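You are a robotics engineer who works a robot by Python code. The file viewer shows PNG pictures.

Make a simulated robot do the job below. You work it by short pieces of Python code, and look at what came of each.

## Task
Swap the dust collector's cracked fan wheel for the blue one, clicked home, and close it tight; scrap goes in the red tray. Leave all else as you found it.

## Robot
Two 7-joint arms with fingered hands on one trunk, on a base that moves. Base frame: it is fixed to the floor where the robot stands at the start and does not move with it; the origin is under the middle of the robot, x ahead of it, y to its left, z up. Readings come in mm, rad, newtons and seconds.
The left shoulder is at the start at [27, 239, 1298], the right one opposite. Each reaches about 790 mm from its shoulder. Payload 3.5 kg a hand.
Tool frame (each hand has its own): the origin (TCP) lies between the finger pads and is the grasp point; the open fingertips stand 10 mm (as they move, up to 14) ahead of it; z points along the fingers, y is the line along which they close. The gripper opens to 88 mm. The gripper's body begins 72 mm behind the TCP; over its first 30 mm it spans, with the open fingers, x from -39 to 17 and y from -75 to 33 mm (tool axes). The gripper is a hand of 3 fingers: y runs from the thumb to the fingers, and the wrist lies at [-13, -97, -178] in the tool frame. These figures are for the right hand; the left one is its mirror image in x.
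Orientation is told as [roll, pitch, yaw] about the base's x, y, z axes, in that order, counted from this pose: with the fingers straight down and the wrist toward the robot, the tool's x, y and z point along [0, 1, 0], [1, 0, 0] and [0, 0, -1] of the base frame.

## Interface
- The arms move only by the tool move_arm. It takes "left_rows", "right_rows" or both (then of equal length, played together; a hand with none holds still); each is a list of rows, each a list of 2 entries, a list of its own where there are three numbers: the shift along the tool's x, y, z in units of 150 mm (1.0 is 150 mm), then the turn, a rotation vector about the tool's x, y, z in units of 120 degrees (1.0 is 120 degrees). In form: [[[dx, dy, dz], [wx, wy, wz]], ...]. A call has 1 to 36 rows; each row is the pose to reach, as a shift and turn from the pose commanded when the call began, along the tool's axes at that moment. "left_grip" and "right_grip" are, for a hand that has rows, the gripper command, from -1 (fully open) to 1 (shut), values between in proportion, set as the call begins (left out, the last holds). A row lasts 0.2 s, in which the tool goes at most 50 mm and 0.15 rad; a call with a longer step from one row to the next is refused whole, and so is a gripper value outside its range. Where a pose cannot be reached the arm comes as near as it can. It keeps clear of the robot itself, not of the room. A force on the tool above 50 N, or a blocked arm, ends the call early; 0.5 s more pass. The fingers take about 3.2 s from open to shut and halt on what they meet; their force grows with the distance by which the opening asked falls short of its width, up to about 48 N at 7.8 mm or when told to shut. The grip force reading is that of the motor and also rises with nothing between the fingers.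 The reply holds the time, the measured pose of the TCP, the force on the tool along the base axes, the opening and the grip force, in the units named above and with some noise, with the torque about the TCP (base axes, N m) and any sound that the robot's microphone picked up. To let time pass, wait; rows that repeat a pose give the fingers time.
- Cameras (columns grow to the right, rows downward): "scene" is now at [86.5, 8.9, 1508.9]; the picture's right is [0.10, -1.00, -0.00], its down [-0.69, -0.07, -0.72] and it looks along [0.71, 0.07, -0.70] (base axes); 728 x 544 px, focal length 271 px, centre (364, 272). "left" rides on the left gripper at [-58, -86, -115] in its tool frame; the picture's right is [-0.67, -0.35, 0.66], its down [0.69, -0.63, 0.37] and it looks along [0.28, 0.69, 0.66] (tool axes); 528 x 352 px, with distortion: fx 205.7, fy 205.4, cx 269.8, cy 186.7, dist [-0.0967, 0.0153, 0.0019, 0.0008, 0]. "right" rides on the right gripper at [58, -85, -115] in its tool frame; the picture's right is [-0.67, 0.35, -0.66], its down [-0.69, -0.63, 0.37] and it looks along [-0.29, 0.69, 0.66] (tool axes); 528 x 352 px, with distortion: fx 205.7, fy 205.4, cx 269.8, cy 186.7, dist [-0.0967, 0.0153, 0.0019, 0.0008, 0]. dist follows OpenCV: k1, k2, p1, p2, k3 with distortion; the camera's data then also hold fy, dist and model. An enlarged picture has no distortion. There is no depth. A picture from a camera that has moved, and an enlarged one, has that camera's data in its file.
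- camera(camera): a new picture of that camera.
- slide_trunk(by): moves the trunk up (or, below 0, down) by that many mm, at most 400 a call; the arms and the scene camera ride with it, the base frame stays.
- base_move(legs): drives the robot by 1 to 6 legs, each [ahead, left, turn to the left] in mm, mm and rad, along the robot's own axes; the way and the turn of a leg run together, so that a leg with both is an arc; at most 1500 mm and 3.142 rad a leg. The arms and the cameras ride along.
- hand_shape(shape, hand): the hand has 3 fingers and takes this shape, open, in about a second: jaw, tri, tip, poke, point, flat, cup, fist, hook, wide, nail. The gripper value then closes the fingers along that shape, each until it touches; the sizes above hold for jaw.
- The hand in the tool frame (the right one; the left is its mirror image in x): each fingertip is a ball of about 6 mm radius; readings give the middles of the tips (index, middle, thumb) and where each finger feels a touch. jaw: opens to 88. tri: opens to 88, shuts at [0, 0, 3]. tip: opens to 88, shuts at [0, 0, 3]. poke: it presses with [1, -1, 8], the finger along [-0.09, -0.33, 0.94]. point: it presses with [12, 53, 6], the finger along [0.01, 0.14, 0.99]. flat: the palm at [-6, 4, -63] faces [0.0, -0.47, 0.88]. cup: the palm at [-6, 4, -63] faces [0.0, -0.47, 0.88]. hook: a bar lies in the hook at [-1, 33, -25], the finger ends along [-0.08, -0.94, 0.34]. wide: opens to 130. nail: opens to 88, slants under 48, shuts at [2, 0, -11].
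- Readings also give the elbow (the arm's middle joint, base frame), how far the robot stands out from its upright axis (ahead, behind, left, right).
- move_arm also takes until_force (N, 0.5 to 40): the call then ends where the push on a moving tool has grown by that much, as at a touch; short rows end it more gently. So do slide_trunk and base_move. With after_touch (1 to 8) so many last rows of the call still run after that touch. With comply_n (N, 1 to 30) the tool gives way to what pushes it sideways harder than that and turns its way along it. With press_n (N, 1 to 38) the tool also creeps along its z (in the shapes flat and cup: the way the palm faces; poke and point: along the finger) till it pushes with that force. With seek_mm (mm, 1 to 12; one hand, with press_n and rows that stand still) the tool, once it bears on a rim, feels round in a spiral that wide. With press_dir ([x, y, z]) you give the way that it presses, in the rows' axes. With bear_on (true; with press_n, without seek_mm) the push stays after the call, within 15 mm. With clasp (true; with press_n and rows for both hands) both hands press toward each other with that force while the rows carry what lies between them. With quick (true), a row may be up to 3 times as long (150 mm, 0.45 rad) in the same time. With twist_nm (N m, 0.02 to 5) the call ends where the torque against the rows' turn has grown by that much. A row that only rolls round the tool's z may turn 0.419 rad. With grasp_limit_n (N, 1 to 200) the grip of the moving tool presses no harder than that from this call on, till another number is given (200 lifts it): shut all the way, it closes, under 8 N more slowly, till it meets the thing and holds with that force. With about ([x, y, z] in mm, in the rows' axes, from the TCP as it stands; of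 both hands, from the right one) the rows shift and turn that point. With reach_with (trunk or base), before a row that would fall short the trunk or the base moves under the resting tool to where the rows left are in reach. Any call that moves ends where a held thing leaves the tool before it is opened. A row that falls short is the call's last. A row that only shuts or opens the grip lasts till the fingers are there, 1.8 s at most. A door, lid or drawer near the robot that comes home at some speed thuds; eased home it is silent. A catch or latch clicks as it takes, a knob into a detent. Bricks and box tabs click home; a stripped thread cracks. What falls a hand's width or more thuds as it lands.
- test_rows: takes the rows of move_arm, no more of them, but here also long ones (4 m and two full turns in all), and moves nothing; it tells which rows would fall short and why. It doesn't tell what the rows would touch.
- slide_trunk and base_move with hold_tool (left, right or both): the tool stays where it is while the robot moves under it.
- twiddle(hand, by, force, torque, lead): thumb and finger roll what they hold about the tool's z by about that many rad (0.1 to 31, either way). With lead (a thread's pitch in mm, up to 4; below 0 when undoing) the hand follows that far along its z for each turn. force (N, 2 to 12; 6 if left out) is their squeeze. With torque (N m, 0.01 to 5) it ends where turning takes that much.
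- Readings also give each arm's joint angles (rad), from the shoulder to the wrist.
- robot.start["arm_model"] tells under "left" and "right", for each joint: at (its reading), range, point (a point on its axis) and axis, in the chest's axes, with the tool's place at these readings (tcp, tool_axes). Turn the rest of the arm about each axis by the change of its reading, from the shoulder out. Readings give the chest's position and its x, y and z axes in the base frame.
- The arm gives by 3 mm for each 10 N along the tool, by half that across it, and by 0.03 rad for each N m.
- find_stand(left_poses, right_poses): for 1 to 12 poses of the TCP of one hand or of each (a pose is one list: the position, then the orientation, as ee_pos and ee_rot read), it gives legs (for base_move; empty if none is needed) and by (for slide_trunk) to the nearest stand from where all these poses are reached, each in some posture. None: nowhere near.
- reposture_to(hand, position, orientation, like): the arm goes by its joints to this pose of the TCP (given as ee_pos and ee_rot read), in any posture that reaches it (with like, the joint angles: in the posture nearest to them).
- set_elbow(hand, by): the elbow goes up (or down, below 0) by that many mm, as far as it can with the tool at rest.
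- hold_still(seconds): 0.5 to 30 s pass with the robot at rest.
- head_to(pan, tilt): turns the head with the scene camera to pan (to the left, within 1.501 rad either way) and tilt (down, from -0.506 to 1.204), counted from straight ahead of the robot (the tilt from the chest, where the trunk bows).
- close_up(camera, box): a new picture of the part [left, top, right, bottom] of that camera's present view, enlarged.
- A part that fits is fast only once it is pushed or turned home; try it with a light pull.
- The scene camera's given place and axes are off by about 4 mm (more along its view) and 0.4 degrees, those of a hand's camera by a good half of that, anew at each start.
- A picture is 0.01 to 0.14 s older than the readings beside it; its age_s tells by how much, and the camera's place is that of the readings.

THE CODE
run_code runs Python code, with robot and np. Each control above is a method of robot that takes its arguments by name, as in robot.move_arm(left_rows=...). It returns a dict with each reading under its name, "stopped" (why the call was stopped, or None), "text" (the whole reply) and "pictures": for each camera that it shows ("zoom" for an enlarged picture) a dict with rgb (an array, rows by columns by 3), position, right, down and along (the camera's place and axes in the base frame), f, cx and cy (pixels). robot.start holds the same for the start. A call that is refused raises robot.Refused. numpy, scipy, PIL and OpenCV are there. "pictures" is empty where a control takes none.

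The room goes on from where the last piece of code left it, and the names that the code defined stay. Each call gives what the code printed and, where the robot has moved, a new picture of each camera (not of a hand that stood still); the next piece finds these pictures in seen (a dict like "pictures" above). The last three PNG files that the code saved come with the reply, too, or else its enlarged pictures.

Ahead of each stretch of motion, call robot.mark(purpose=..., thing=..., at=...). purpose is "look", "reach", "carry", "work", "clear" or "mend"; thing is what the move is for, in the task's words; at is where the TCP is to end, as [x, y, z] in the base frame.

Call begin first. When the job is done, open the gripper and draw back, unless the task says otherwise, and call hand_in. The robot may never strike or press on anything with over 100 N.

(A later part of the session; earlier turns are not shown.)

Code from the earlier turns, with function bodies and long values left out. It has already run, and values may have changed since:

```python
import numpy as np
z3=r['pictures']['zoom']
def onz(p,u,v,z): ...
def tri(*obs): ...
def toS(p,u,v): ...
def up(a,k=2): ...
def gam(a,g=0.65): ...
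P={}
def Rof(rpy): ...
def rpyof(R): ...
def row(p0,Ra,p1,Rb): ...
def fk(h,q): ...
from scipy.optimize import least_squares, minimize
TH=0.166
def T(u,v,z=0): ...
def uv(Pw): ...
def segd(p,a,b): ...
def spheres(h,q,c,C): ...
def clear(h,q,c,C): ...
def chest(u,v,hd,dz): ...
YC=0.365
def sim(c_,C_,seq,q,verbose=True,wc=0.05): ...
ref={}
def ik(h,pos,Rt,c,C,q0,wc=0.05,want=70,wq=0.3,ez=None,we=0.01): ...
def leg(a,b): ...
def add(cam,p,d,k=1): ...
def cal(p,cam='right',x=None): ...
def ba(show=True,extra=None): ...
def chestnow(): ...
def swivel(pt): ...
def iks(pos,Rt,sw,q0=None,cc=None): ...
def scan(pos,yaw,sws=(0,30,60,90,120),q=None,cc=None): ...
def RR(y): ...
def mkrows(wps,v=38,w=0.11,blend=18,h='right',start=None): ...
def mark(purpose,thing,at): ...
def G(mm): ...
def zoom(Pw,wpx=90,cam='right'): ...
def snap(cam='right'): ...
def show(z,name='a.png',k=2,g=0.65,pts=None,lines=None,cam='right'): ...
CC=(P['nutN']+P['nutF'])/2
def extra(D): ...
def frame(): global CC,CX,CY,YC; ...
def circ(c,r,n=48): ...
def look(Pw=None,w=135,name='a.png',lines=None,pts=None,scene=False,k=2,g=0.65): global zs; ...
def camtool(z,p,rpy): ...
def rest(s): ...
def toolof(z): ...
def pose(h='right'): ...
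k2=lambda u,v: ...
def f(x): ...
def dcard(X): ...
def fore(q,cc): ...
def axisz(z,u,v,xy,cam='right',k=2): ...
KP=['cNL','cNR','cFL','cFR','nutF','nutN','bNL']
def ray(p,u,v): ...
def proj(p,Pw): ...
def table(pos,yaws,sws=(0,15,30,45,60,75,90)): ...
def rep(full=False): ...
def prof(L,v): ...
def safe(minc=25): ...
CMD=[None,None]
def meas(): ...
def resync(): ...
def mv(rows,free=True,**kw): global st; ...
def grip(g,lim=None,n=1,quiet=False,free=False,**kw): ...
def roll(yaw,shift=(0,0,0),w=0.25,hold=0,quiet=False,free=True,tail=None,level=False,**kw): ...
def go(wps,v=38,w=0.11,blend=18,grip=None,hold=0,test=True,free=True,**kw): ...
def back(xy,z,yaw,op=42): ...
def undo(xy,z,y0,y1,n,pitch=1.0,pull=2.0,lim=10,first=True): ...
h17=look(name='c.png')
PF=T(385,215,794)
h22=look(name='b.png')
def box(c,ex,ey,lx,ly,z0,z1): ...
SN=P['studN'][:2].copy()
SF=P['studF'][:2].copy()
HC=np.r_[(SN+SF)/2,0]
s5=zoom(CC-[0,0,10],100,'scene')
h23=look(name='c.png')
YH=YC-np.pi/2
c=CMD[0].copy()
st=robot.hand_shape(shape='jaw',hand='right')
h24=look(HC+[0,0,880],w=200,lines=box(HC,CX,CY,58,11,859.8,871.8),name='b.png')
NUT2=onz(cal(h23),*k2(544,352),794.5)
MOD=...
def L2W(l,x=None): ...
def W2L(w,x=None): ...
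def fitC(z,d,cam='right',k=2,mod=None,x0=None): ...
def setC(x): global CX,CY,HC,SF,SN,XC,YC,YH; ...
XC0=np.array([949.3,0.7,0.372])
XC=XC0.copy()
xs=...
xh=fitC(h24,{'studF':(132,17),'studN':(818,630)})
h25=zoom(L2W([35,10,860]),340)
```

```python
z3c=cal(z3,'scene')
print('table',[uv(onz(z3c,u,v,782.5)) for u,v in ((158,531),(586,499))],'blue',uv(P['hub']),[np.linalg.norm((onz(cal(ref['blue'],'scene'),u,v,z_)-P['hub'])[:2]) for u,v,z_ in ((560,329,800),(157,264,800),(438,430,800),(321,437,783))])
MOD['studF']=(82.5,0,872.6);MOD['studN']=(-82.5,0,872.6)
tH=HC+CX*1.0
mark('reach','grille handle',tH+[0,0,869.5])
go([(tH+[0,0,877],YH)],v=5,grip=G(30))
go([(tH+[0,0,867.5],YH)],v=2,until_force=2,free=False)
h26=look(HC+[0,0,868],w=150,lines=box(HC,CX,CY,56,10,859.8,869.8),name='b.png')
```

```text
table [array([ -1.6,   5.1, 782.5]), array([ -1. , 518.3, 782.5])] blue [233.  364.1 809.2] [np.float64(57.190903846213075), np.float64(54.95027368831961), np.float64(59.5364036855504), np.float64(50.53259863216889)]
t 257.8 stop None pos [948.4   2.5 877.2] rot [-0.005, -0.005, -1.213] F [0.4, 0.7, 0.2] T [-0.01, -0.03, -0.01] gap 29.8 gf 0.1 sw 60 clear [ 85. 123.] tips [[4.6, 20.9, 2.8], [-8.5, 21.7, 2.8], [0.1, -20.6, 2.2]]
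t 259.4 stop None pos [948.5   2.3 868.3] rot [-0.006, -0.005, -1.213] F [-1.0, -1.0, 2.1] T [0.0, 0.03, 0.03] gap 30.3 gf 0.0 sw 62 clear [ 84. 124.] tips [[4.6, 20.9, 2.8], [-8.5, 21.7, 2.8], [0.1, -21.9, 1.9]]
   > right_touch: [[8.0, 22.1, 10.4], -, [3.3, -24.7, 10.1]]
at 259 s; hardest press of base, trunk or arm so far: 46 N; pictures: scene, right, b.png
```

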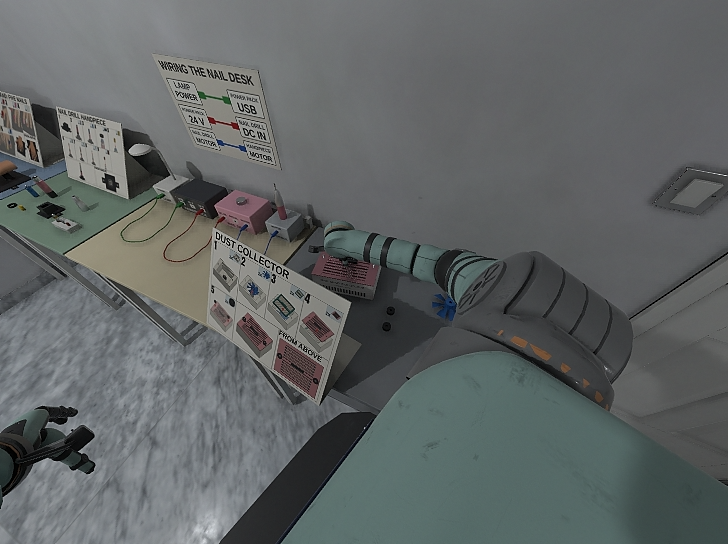

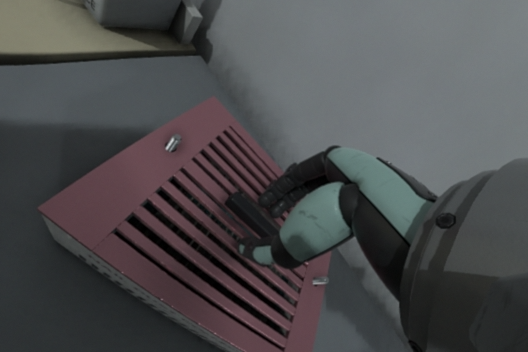

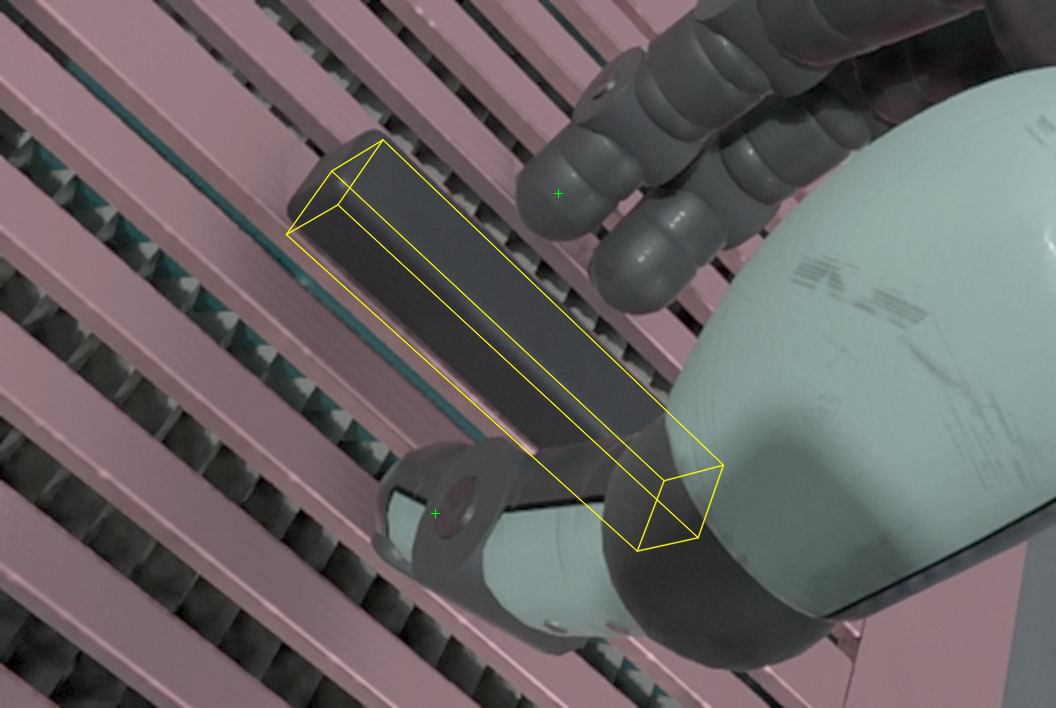

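```python
go([(CMD[0]+[0,0,1.6],None)],grip=1,grasp_limit_n=14,hold=7,free=False)
if st['right_gripper_force']<10: grip(1,lim=14)
GR_CMD=(CMD[0].copy(),CMD[1].copy());GR_MEAS=meas()
g0=look(L2W([10,0,862]),w=330,name='a.png',k=3)
PG=T(88,350,795)
mark('carry','grille',PG)
go([(CMD[0]+[0,0,24],None)],v=4,until_force=6,hold=2)
g1=look(L2W([10,0,872]),w=360,name='b.png',k=3,scene=True)
```

```text
t 261.5 stop None pos [948.9   2.5 868.2] rot [-0.006, -0.005, -1.212] F [0.1, 0.2, 0.2] T [-0.01, 0.01, 0.07] gap 8.7 gf 14.2 sw 62 clear [ 83. 124.] tips [[5.8, 9.6, 2.2], [-10.0, 9.4, 2.5], [0.1, -8.6, 2.5]]
   > right_mean force: [-0.01, -0.09, 0.16]
   > right_touch: [[5.0, 5.8, 1.4], [-10.8, 5.0, 2.8], [-0.1, -5.5, 2.5]]
t 263.8 stop None pos [949.1   2.9 892.7] rot [-0.005, -0.004, -1.212] F [1.0, 0.2, -2.0] T [0.0, -0.02, -0.02] gap 8.0 gf 14.0 sw 60 clear [ 86. 123.] tips [[5.8, 9.6, 2.2], [-9.8, 8.4, 3.2], [1.2, -8.4, 1.7]]
   > right_mean force: [0.25, -0.32, -2.39]
   > right_touch: [[5.0, 5.9, 1.8], [-8.7, 3.8, 3.3], [-0.1, -5.2, 1.3]]
at 264 s; hardest press of base, trunk or arm so far: 46 N; pictures: scene, right, a.png, b.png, s.png
```

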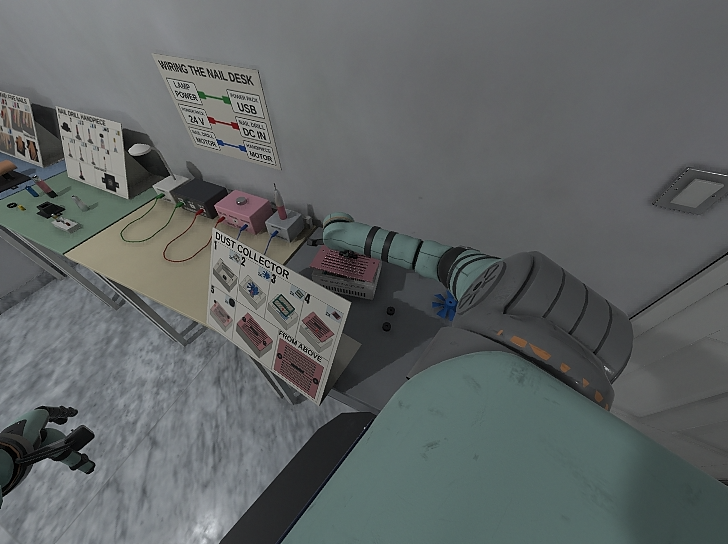

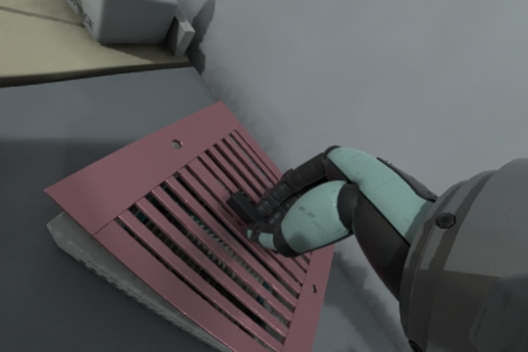

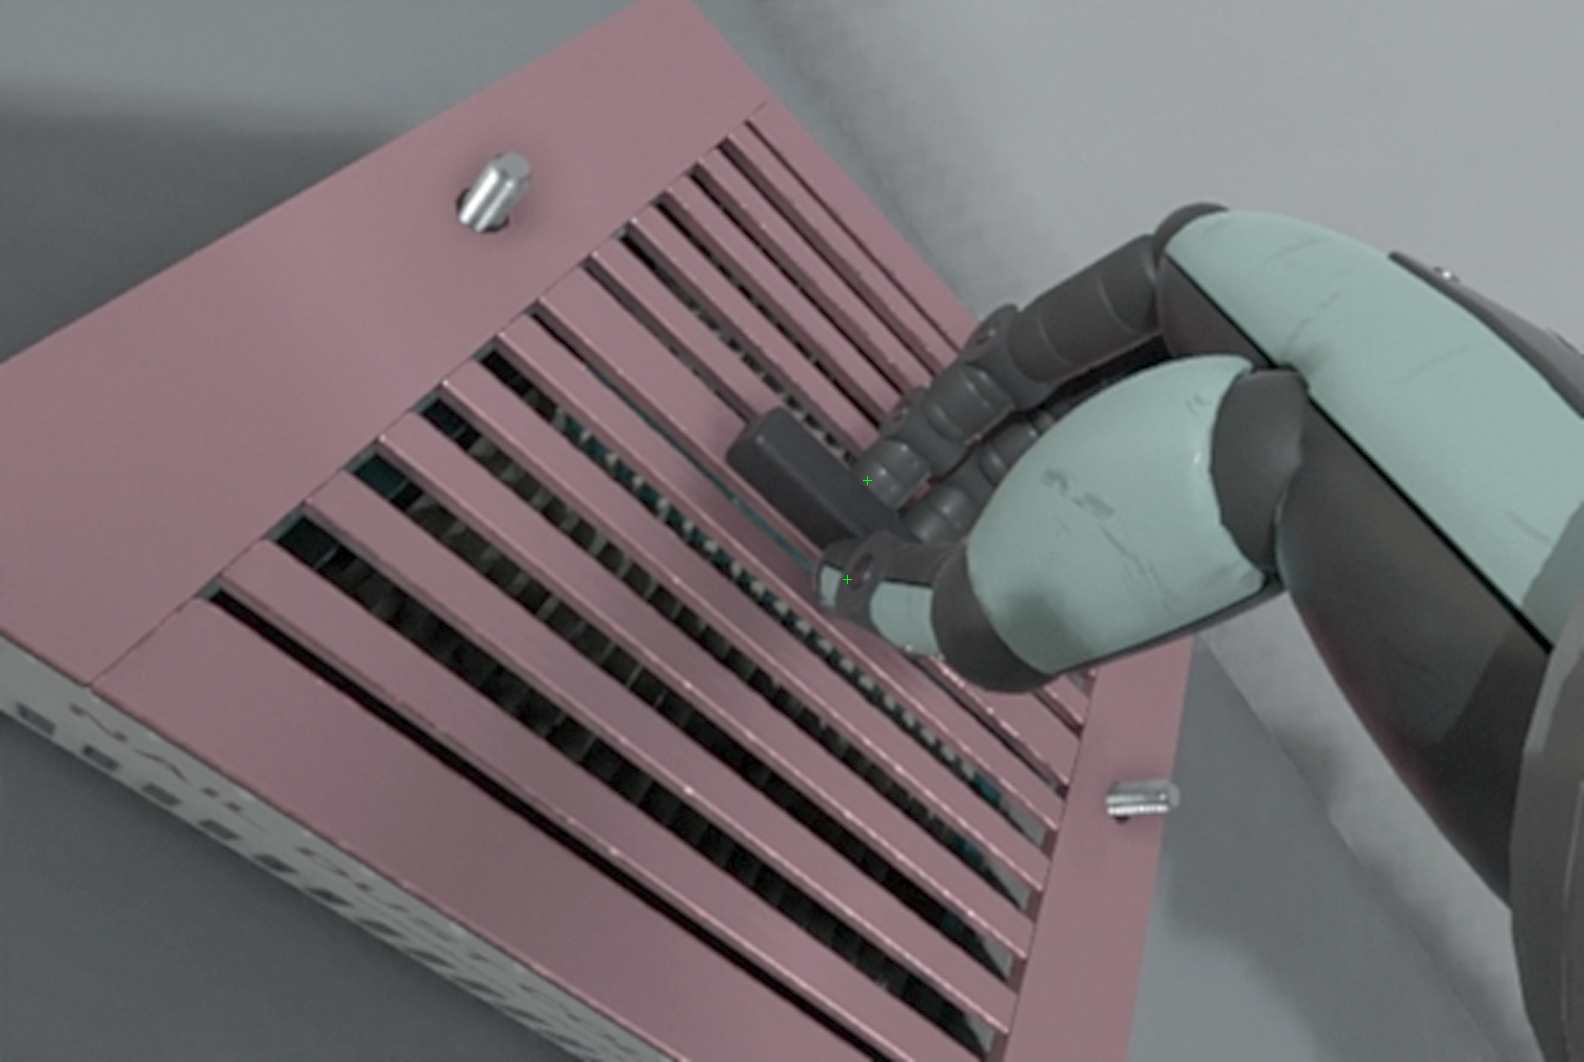

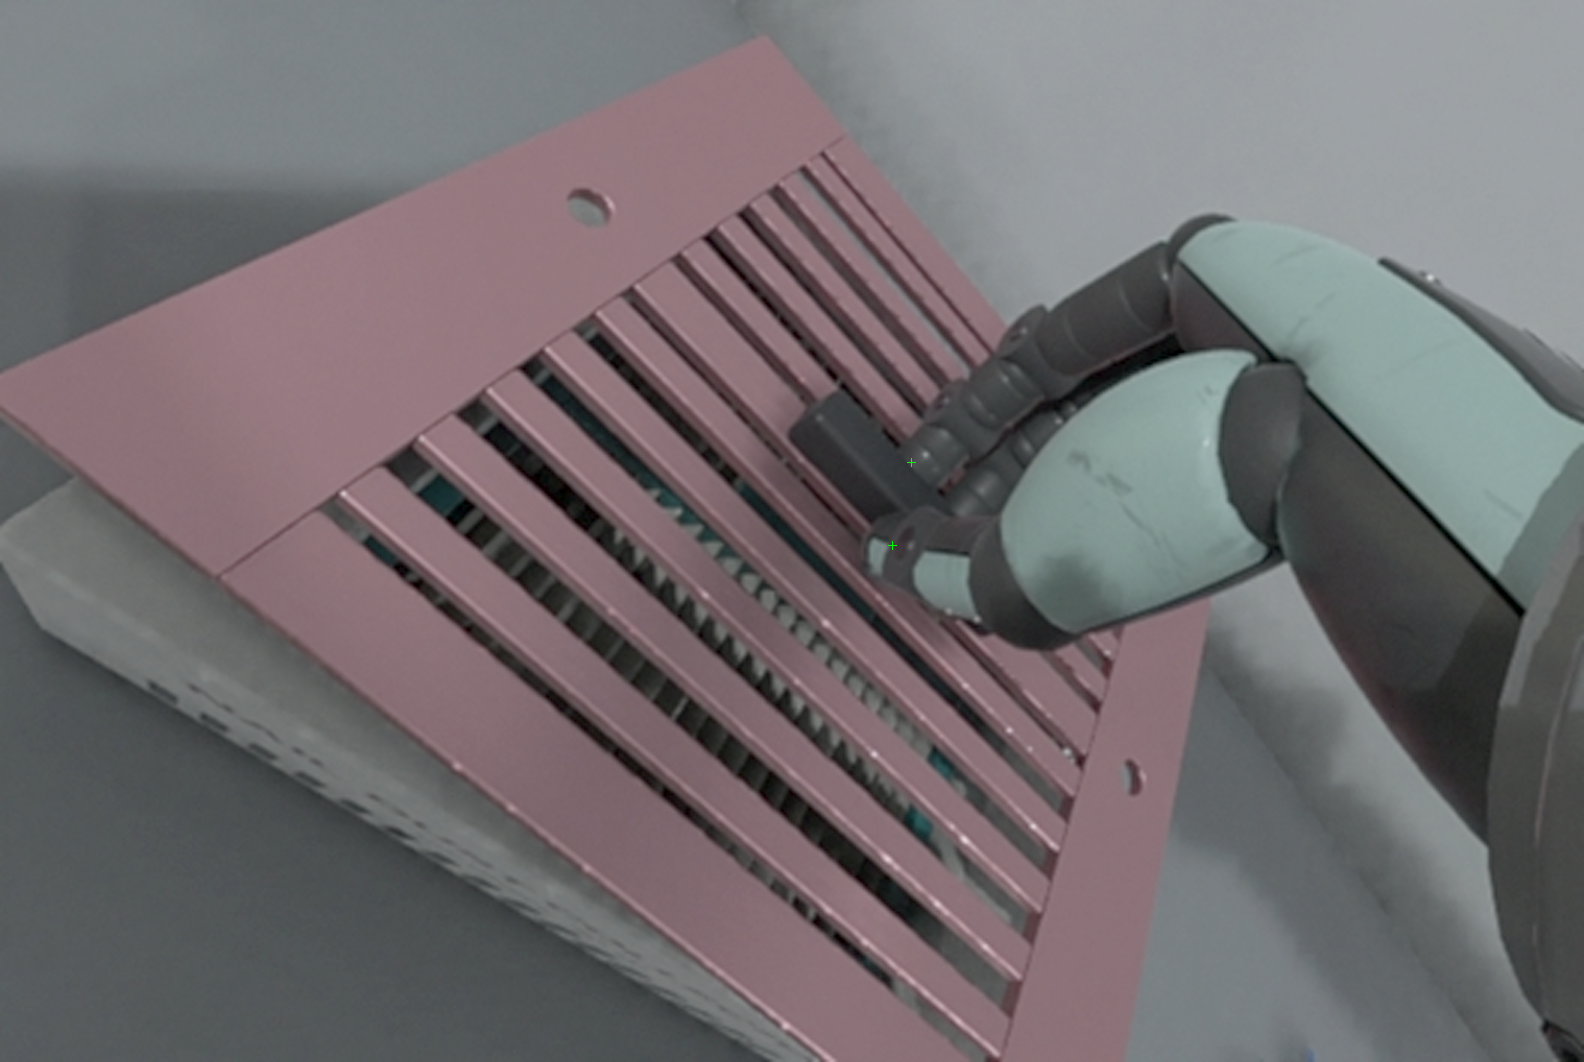

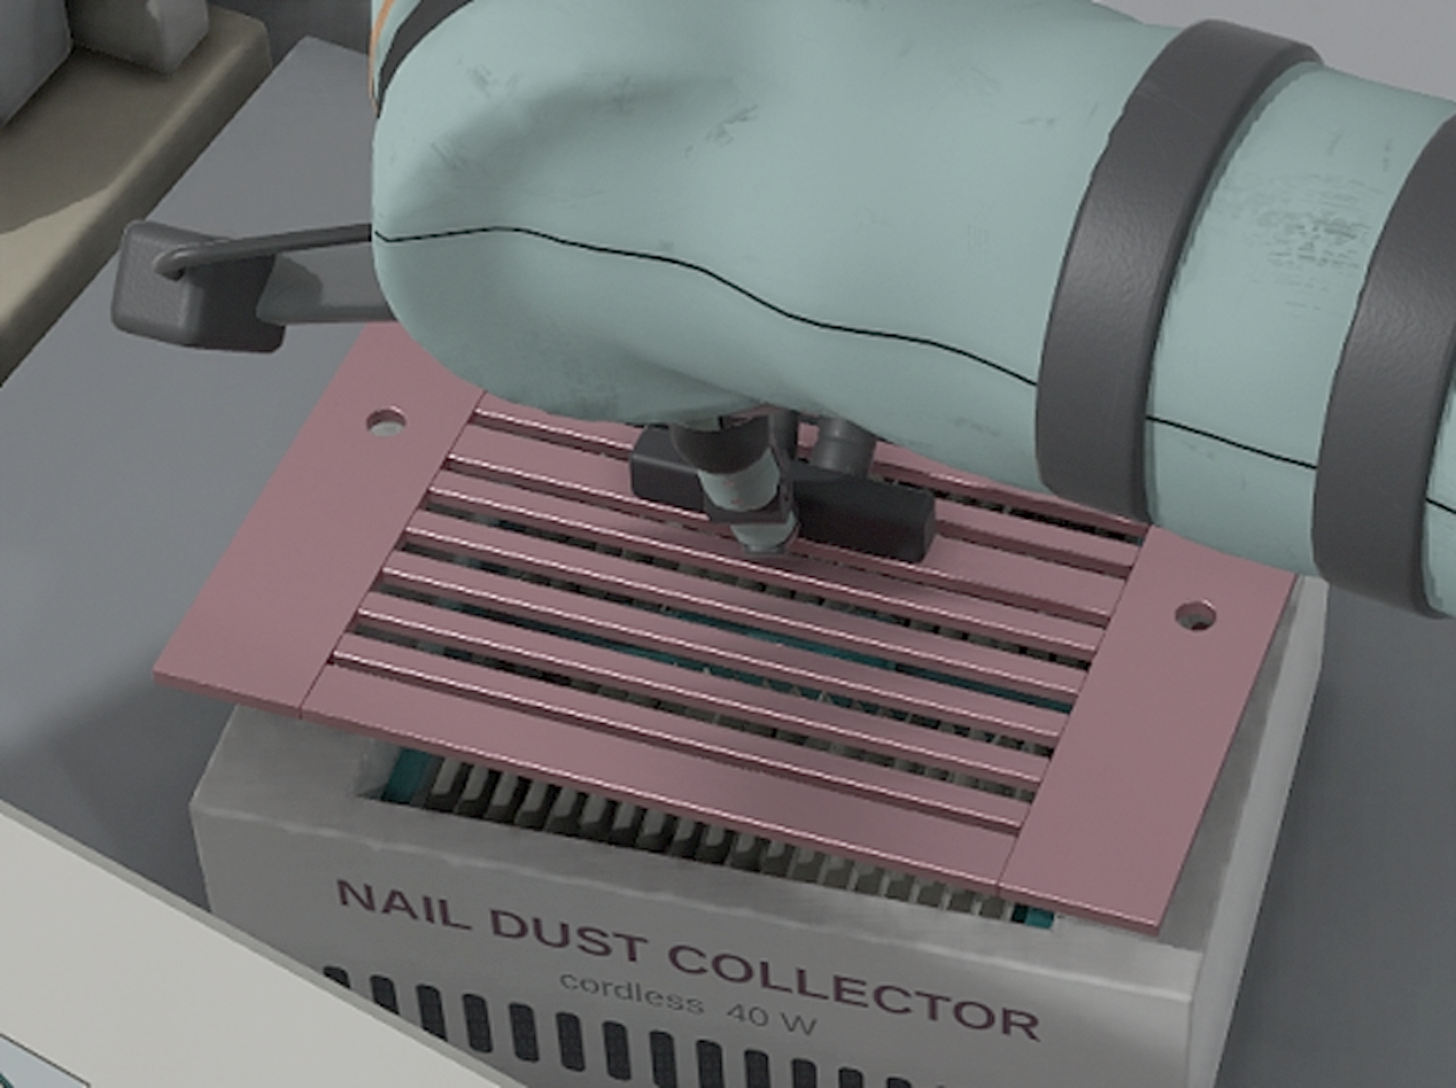

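```python
c=CMD[0].copy();YG=TH+0.07
go([(c+[-6,0,22],YH),(T(330,348,905),-0.55),(T(130,350,868),YG-0.05),(PG+[0,0,45],YG),(PG+[0,0,22],YG)],v=30,w=0.08,blend=16);safe();rep(True)
g2=look(CMD[0]+[0,0,-10],w=480,name='b.png',k=3)
```

```text
t 269.5 stop None pos [474.7 -85.2 817. ] rot [-0.005, -0.0, 0.234] F [0.3, 0.3, -0.9] T [-0.02, 0.01, 0.01] gap 8.2 gf 13.6 sw 147 clear [319. 113.] tips [[5.8, 9.6, 2.2], [-9.8, 8.4, 3.2], [-0.5, -8.8, 2.5]]
   > right_touch: [[5.6, 5.4, 2.8], [-10.2, 5.0, 2.5], [0.3, -5.2, 2.1]]
t 269.5 stop None pos [474.7 -85.2 817. ] rot [-0.005, -0.0, 0.234] F [0.3, 0.3, -0.9] T [-0.02, 0.01, 0.01] gap 8.2 gf 13.6 sw 147 clear [319. 113.] tips [[5.8, 9.6, 2.2], [-9.8, 8.4, 3.2], [-0.5, -8.8, 2.5]]
   q [-0.82, 1.24, -0.3, 1.12, -0.25, 0.92, 0.56] elbow [  -7.5  204.9 1233.9] uv [ 88.1 349.5 817. ] chest z 1294.0
   > right_touch: [[5.6, 5.4, 2.8], [-10.2, 5.0, 2.5], [0.3, -5.2, 2.1]]
at 270 s; hardest press of base, trunk or arm so far: 46 N; pictures: scene, right, b.png
```

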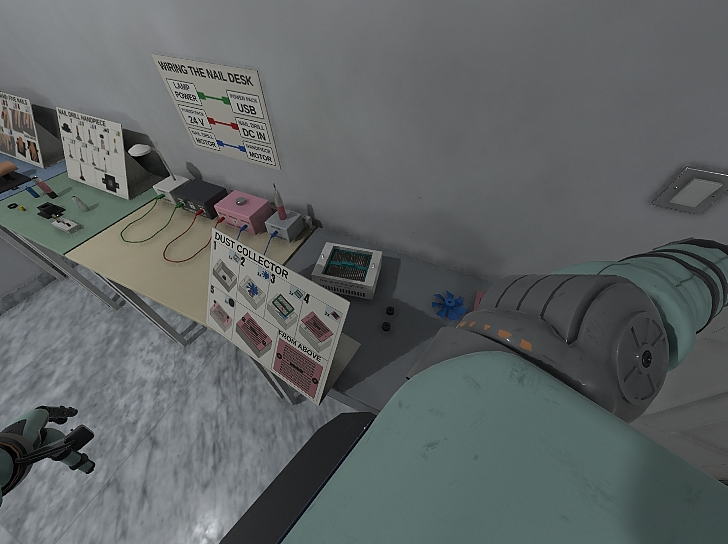

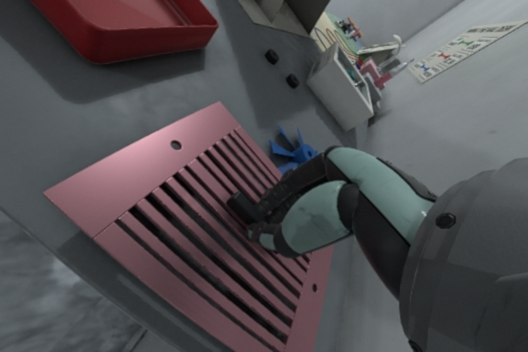

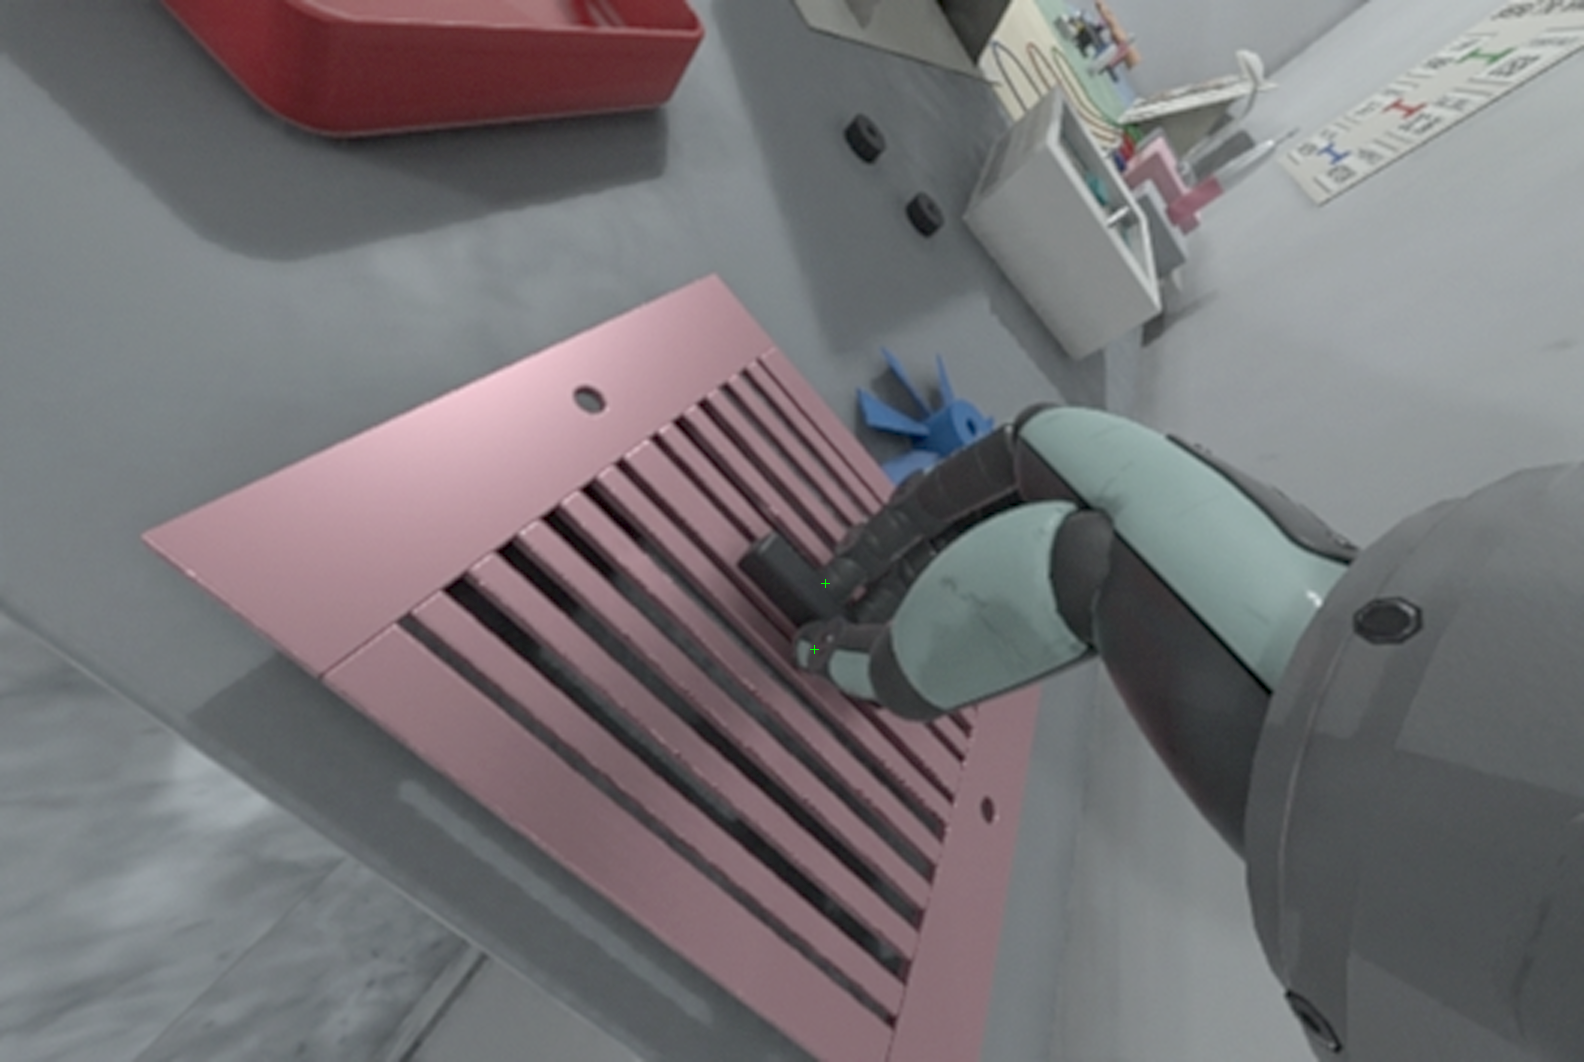

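```python
go([(PG+[0,0,-5],YG)],v=4,until_force=3,free=False)
mark('clear','grille',CMD[0]+[0,0,50])
grip(G(30),free=True)
PG_CMD=(CMD[0].copy(),CMD[1].copy())
g3=look(CMD[0]+[0,20,-10],w=420,name='b.png',k=3)
snap('scene');s6=zoom(L2W([0,0,850]),95,'scene');show(s6,'a.png',cam='scene',g=0.55,pts=[L2W(MOD[k]) for k in ('studN','studF')])
s7=zoom(P['hub'],60,'scene');show(s7,'c.png',cam='scene',pts=[P['hub']])
```

```text
t 271.8 stop stopped in row 9 (right hand): the force on the tool changed by as much as was asked; the commanded pose now lies on the row's line, as far along as the tool got pos [474.4 -86.  794. ] rot [-0.004, -0.002, 0.232] F [-0.1, 0.0, 0.4] T [0.02, -0.04, -0.01] gap 8.3 gf 13.8 sw 145 clear [317. 113.] tips [[5.8, 9.6, 2.2], [-9.8, 8.4, 3.2], [-0.5, -8.8, 2.5]]
   > right_touch: [[5.6, 6.3, 1.9], [-10.0, 5.3, 2.9], [0.2, -4.8, 1.4]]
   > stopped in row 9 (right hand): the force on the tool changed by as much as was asked; the commanded pose now lies on the row's line, as far along as the tool got
t 273.2 stop None pos [474.3 -86.2 794.4] rot [-0.004, -0.001, 0.232] F [0.2, -0.3, 2.0] T [0.0, -0.03, 0.01] gap 31.0 gf 0.0 sw 145 clear [317. 112.] tips [[4.5, 20.1, 2.3], [-9.2, 22.2, 2.8], [-0.1, -21.5, 2.3]]
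   > right_mean force: [0.28, 0.19, 0.99]
   > right_touch: [[8.4, 20.9, 9.6], -, -]
at 273 s; hardest press of base, trunk or arm so far: 46 N; pictures: scene, right, b.png, a.png, c.png
```

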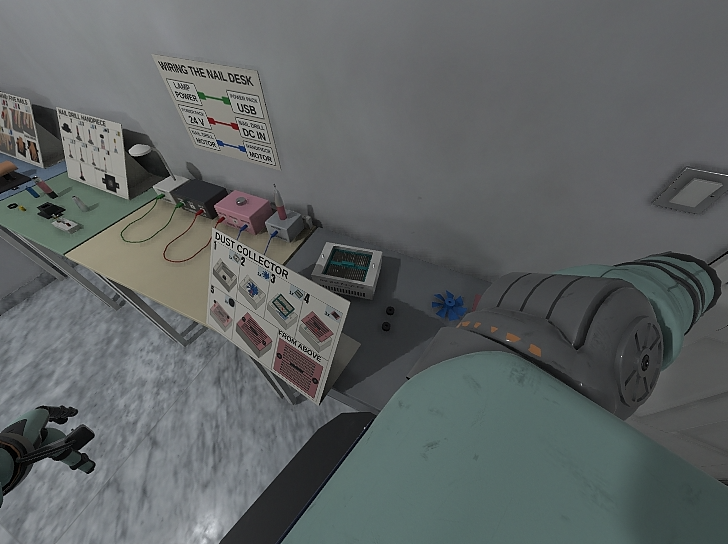

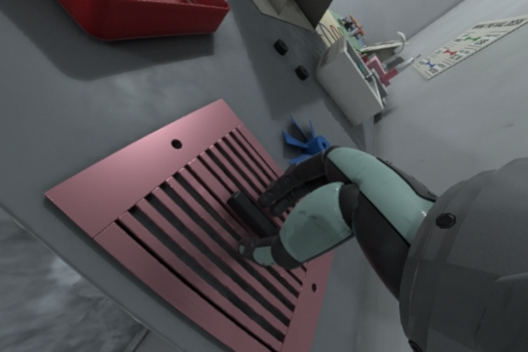

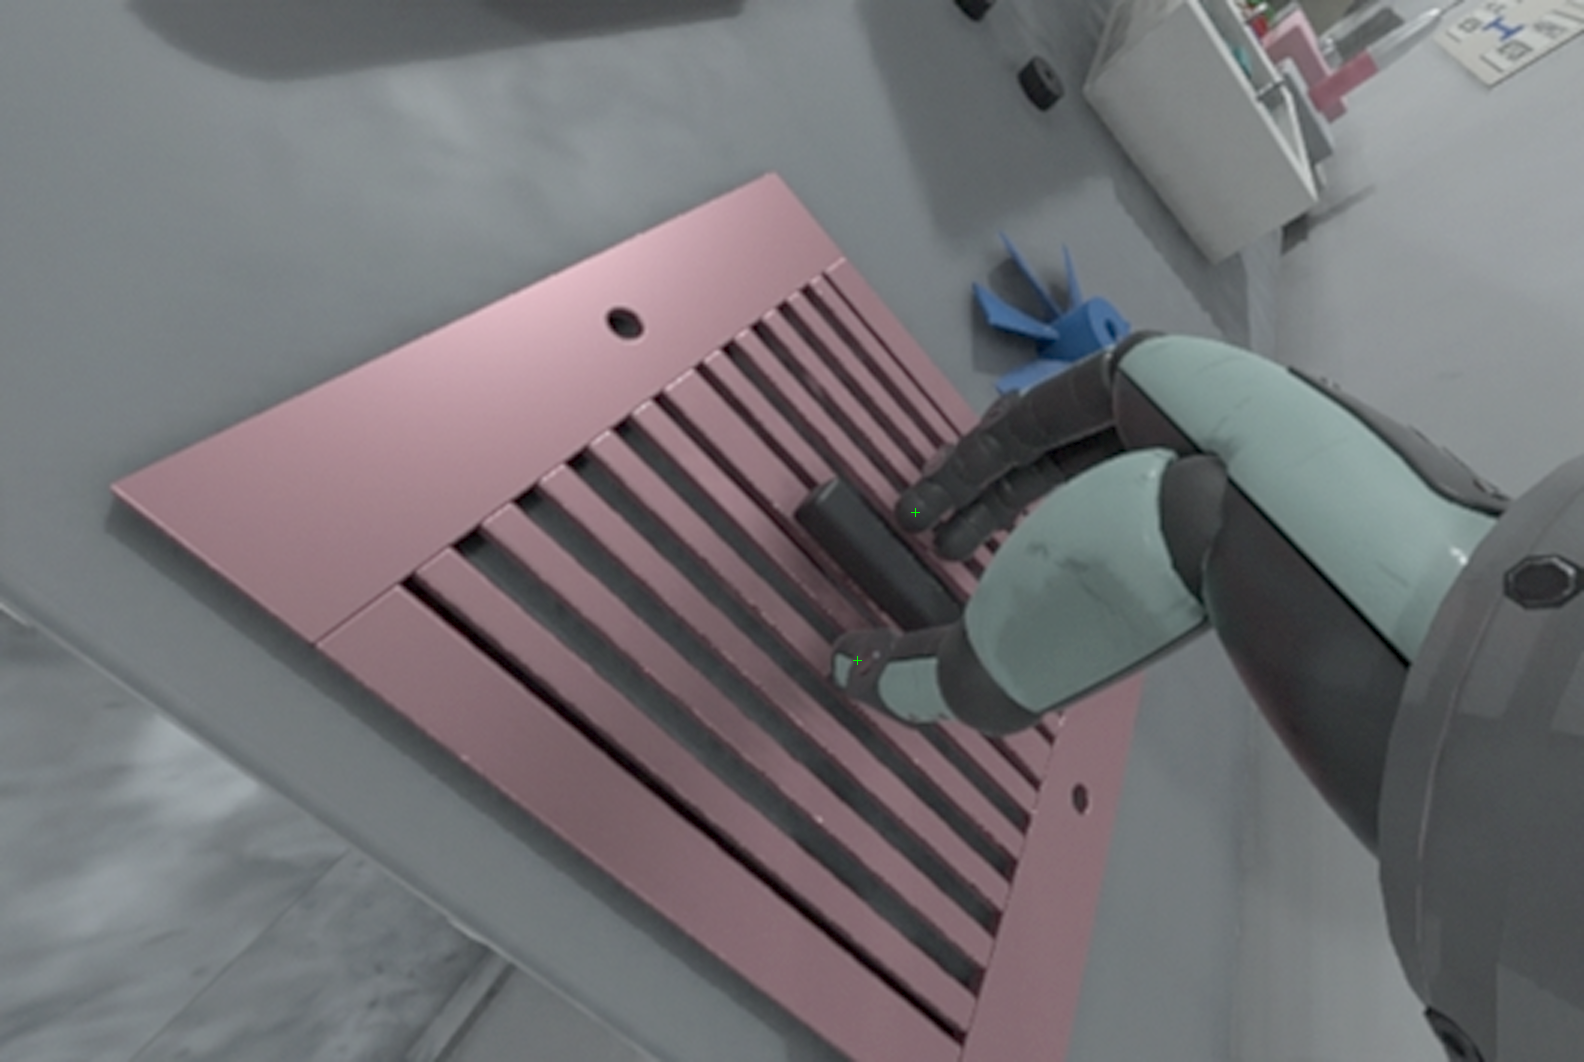

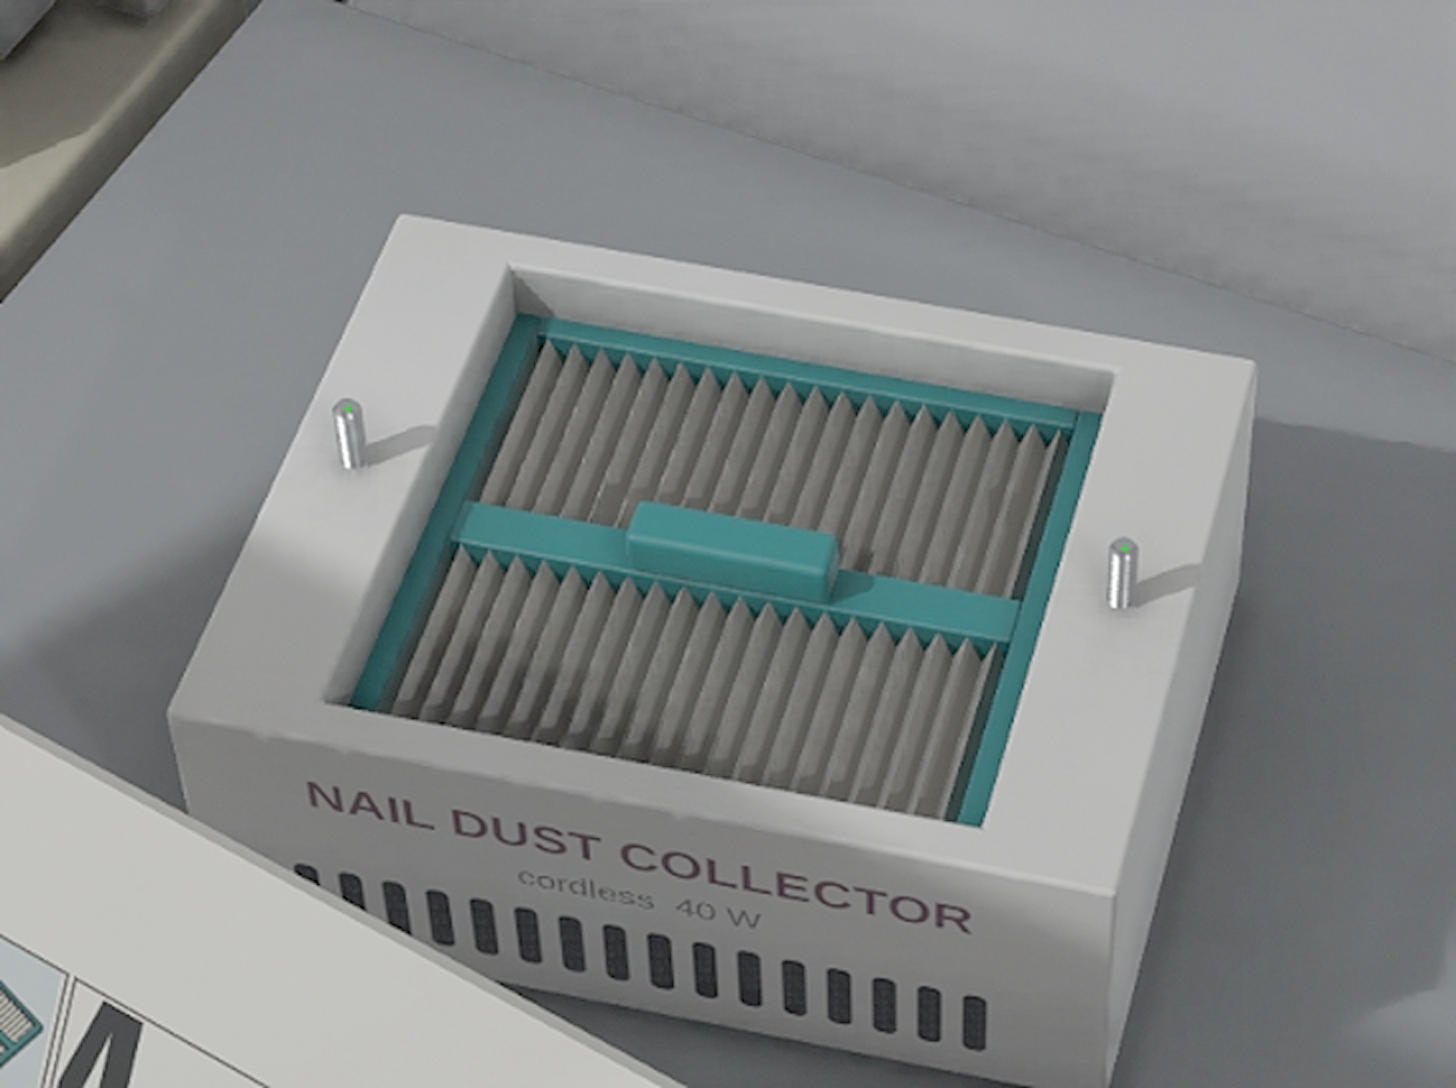

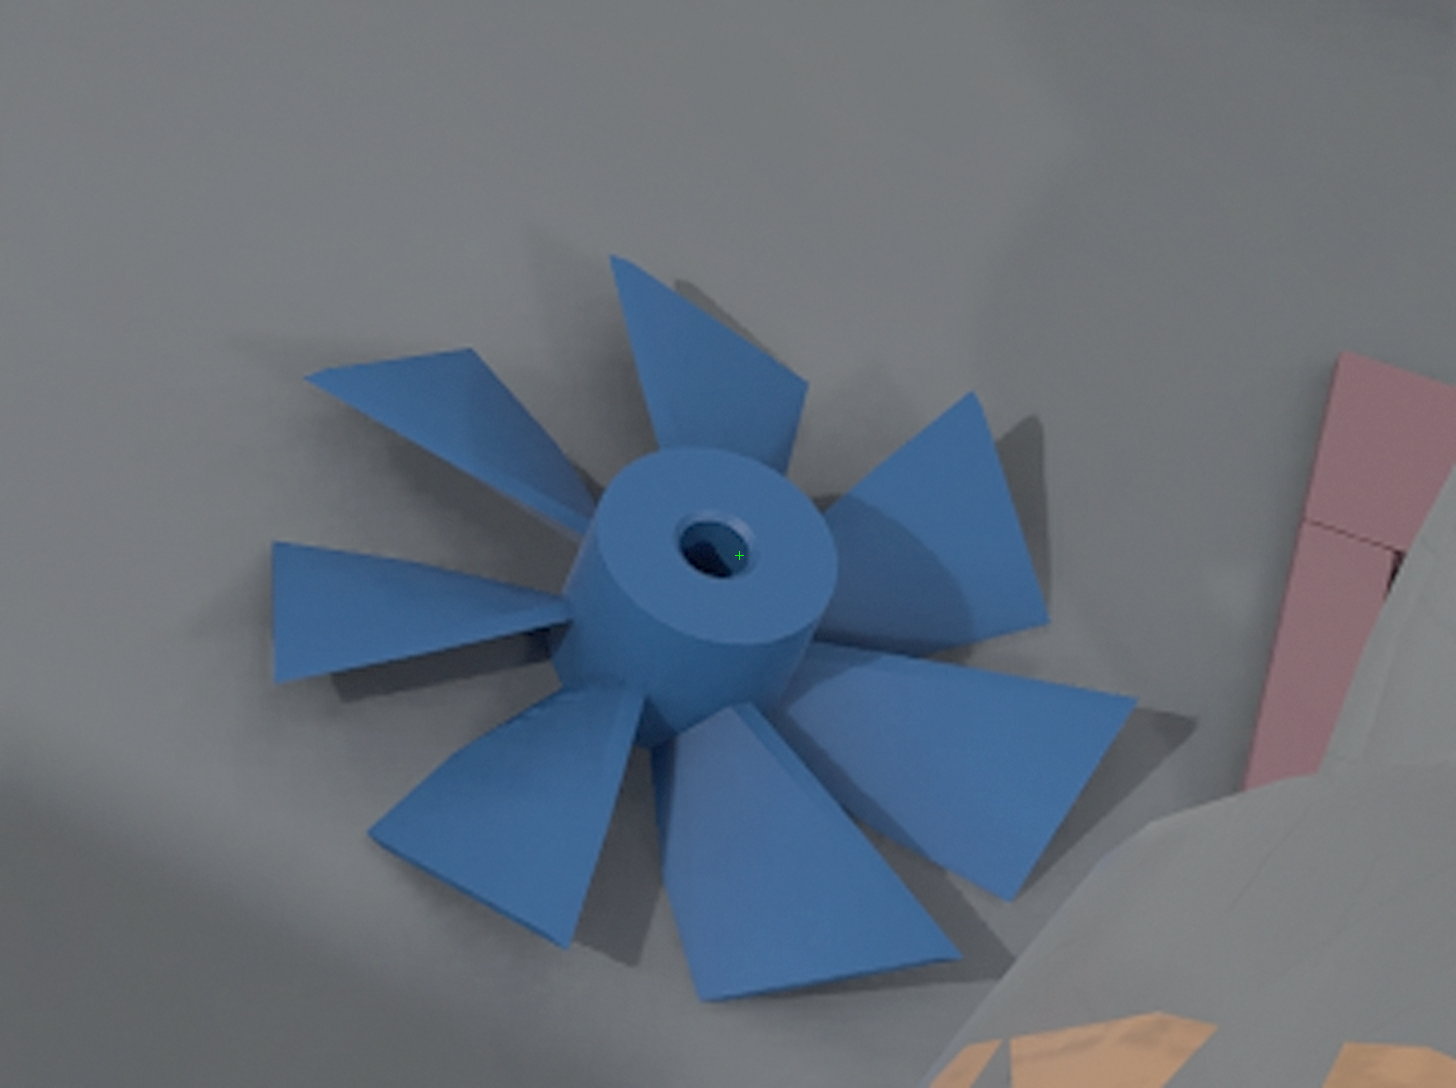

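```python
add('scene',s7,{'hub':(717,543)},k=2);add('right',g2,{'hub':(971,428)},k=3)
ba(show=False,extra=extra);print('hub',P['hub'])
for n,(a,b) in {'FL':(1,1),'FR':(1,-1),'NL':(-1,1),'NR':(-1,-1)}.items(): MOD['h'+n]=(97.6*a,74.1*b,856.8)
xs=fitC(s6,{'hFR':(400,213),'hNR':(1257,361),'hFL':(166,712),'hNL':(1113,892),'studF':(347,406),'studN':(1124,546)},'scene')
s6c=cal(s6,'scene')
for u in [(508,262),(1116,372),(981,827),(325,702)]: print('recess',W2L(onz(s6c,*k2(*u),856.8),xs))
for z_ in (842,844,846): print(z_,[W2L(onz(s6c,*k2(*u),z_),xs) for u in [(517,313),(1104,414),(469,502),(453,539),(1021,601),(1009,640)]])
for z_ in (852,854,856): print(z_,[W2L(onz(s6c,*k2(*u),z_),xs) for u in [(638,500),(626,535),(839,536),(831,571)]])
print([W2L(onz(s6c,*k2(*u),844),xs) for u in [(628,567),(830,602)]])
s7c=cal(s7,'scene');print('hub r',[np.linalg.norm(onz(s7c,*k2(*u),P['hub'][2])-P['hub']) for u in [(598,525),(838,565),(690,447),(745,645),(675,537),(759,550)]])
print('NUT',tri((cal(h17),*k2(549,365)),(cal(h22),*k2(896,678))))
XG=fitC(g3,{'cFL':(110,486),'cFR':(775,171),'holeF':(625,323),'holeN':(1081,799)},k=3,mod={'cFL':(97.6,74.1,785.6),'cFR':(97.6,-74.1,785.6),'holeF':(82.5,0,785.6),'holeN':(-82.5,0,785.6)},x0=[474,-86,1.7])
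c=CMD[0].copy()
wp=[(c+[0,0,45],YG),(T(140,350,885),YG-0.05),(T(330,348,915),-0.55),(HC+[-20,0,912],YH),(HC+[0,0,890],YH)]
rows=mkrows(wp,38,0.11,18,start=tuple(CMD));print(len(rows),robot.test_rows(right_rows=rows)['text'])
```

```text
{'scene': array([ 1.2,  2.1,  4. ,  0.6, -7.1,  4.9]), 'left': array([ 0.2, -2.9,  0.2,  6.1,  0.4,  2.9]), 'right': array([ 0.2,  0.6, -1.6, -2.7,  1.4, -1.7])} [0.5 0.3 0.6 0.7 0.9 1. ]
hub [622.3 -76.3 805.6]
scene [948.2   2.3] 0.3577 [-1.4  0.2  2.5  0.1 -2.8 -3.2  3.3 -0.5 -0.   1.9 -1.7  1. ]
recess [ 69.2 -65.  856.8]
recess [-68.2 -63.5 856.8]
recess [-68.5  64.8 856.8]
recess [ 66.7  64.8 856.8]
842 [array([ 68.1, -64.2, 842. ]), array([-65.7, -64.7, 842. ]), array([ 60.9,  -7. , 842. ]), array([ 60.9,   4.1, 842. ]), array([-60.3,  -7.3, 842. ]), array([-60.2,   3.8, 842. ])]
844 [array([ 67.4, -62.3, 844. ]), array([-66.1, -62.8, 844. ]), array([ 60.2,  -5.2, 844. ]), array([ 60.2,   5.7, 844. ]), array([-60.6,  -5.6, 844. ]), array([-60.6,   5.5, 844. ])]
846 [array([ 66.6, -60.4, 846. ]), array([-66.4, -60.9, 846. ]), array([ 59.4,  -3.5, 846. ]), array([ 59.5,   7.4, 846. ]), array([-61. ,  -3.9, 846. ]), array([-61. ,   7.2, 846. ])]
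852 [array([ 22.8,  -7.3, 852. ]), array([ 22.4,   2.9, 852. ]), array([-21. ,  -7.4, 852. ]), array([-21.8,   2.5, 852. ])]
854 [array([ 22.2,  -5.6, 854. ]), array([ 21.8,   4.6, 854. ]), array([-21.5,  -5.6, 854. ]), array([-22.3,   4.2, 854. ])]
856 [array([ 21.5,  -3.8, 856. ]), array([ 21.2,   6.3, 856. ]), array([-22. ,  -3.9, 856. ]), array([-22.8,   6. , 856. ])]
[array([ 22. ,   4.6, 844. ]), array([-21.9,   4.1, 844. ])]
hub r [np.float64(14.731302213904723), np.float64(15.17902806339272), np.float64(16.51288547520601), np.float64(13.535944489037993), np.float64(5.349725983616567), np.float64(5.647768596887143)]
NUT (array([763.2,  43.9, 793.4]), [0.15939949491767982, 0.1593994949176095])
right [475.  -87.2] 1.7348 [-0.4 -1.  -1.2 -0.3  0.6  1.3  2.4  0. ]
19 every row is in reach
right fingertips at the last pose, as now bent (base frame): [[960.0, -14.0, 886.0], [947.0, -20.0, 886.0], [940.0, 24.0, 887.0]]
at 273 s; hardest press of base, trunk or arm so far: 46 N; pictures: scene
```

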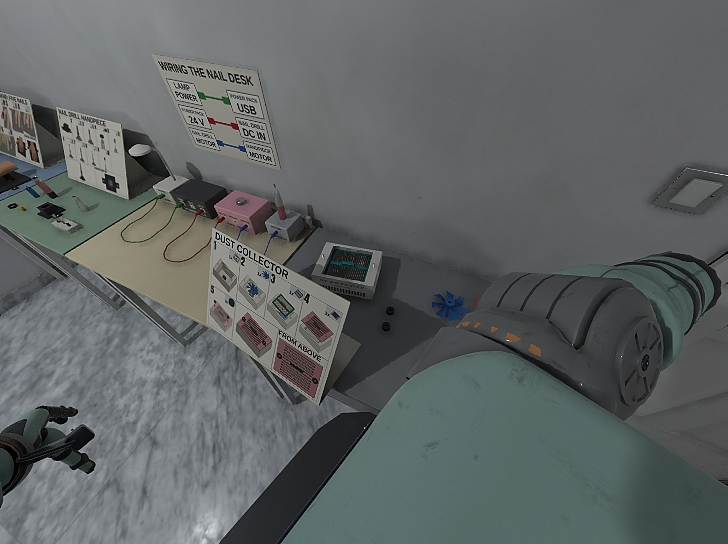

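```python
setC(xs)
tH=HC+CX*1.0
mark('reach','filter handle',tH+[0,0,853.5])
c=CMD[0].copy()
go([(c+[0,0,45],YG),(T(140,350,885),YG-0.05),(T(330,348,912),-0.6),(T(430,346,912),-1.0)]);rep(True);safe(70)
sw=swivel(spheres('right',np.array(st['right_joint angles']),*chestnow())[4])
if st['right_joint angles'][5]<0 and sw>35:
    go([(tH+[-15,0,905],YH),(tH+[0,0,868],YH)],v=28,blend=12);rep(True)
f0=look(L2W([20,0,850]),w=300,name='b.png',k=3,lines=box(HC,CX,CY,44,10,844,854)+box(HC,CX,CY,136,129,856.8,856.8),pts=[L2W(MOD[k]) for k in ('studN','studF')])
```

```text
t 276.9 stop None pos [812.3 -24.3 912.1] rot [-0.002, 0.005, -0.999] F [-0.1, -0.4, 0.0] T [-0.03, 0.03, -0.02] gap 30.0 gf 0.1 sw 84 clear [124. 123.] tips [[4.1, 20.1, 1.9], [-9.6, 20.6, 2.8], [-0.1, -21.5, 2.3]]
t 276.9 stop None pos [812.3 -24.3 912.1] rot [-0.002, 0.005, -0.999] F [-0.1, -0.4, 0.0] T [-0.03, 0.03, -0.02] gap 30.0 gf 0.1 sw 84 clear [124. 123.] tips [[4.1, 20.1, 1.9], [-9.6, 20.6, 2.8], [-0.1, -21.5, 2.3]]
   q [-0.19, 1.16, -0.19, 1.91, 0.8, -1.39, 1.8] elbow [ 101.5  245.8 1167.1] uv [431.2 345.2 912.1] chest z 1293.3
t 279.6 stop None pos [949.3   4.  867.9] rot [-0.001, 0.005, -1.207] F [-0.4, -0.5, -0.2] T [0.01, 0.01, -0.02] gap 30.0 gf 0.1 sw 61 clear [ 85. 124.] tips [[4.1, 20.1, 1.9], [-9.6, 20.6, 2.8], [-0.1, -21.5, 2.3]]
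t 279.6 stop None pos [949.3   4.  867.9] rot [-0.001, 0.005, -1.207] F [-0.4, -0.5, -0.2] T [0.01, 0.01, -0.02] gap 30.0 gf 0.1 sw 61 clear [ 85. 124.] tips [[4.1, 20.1, 1.9], [-9.6, 20.6, 2.8], [-0.1, -21.5, 2.3]]
   q [0.35, 0.8, -0.42, 1.4, 0.7, -1.59, 1.92] elbow [ 259.3  214.1 1099. ] uv [571.  340.  867.9] chest z 1292.4
at 280 s; hardest press of base, trunk or arm so far: 46 N; pictures: scene, right, b.png
```

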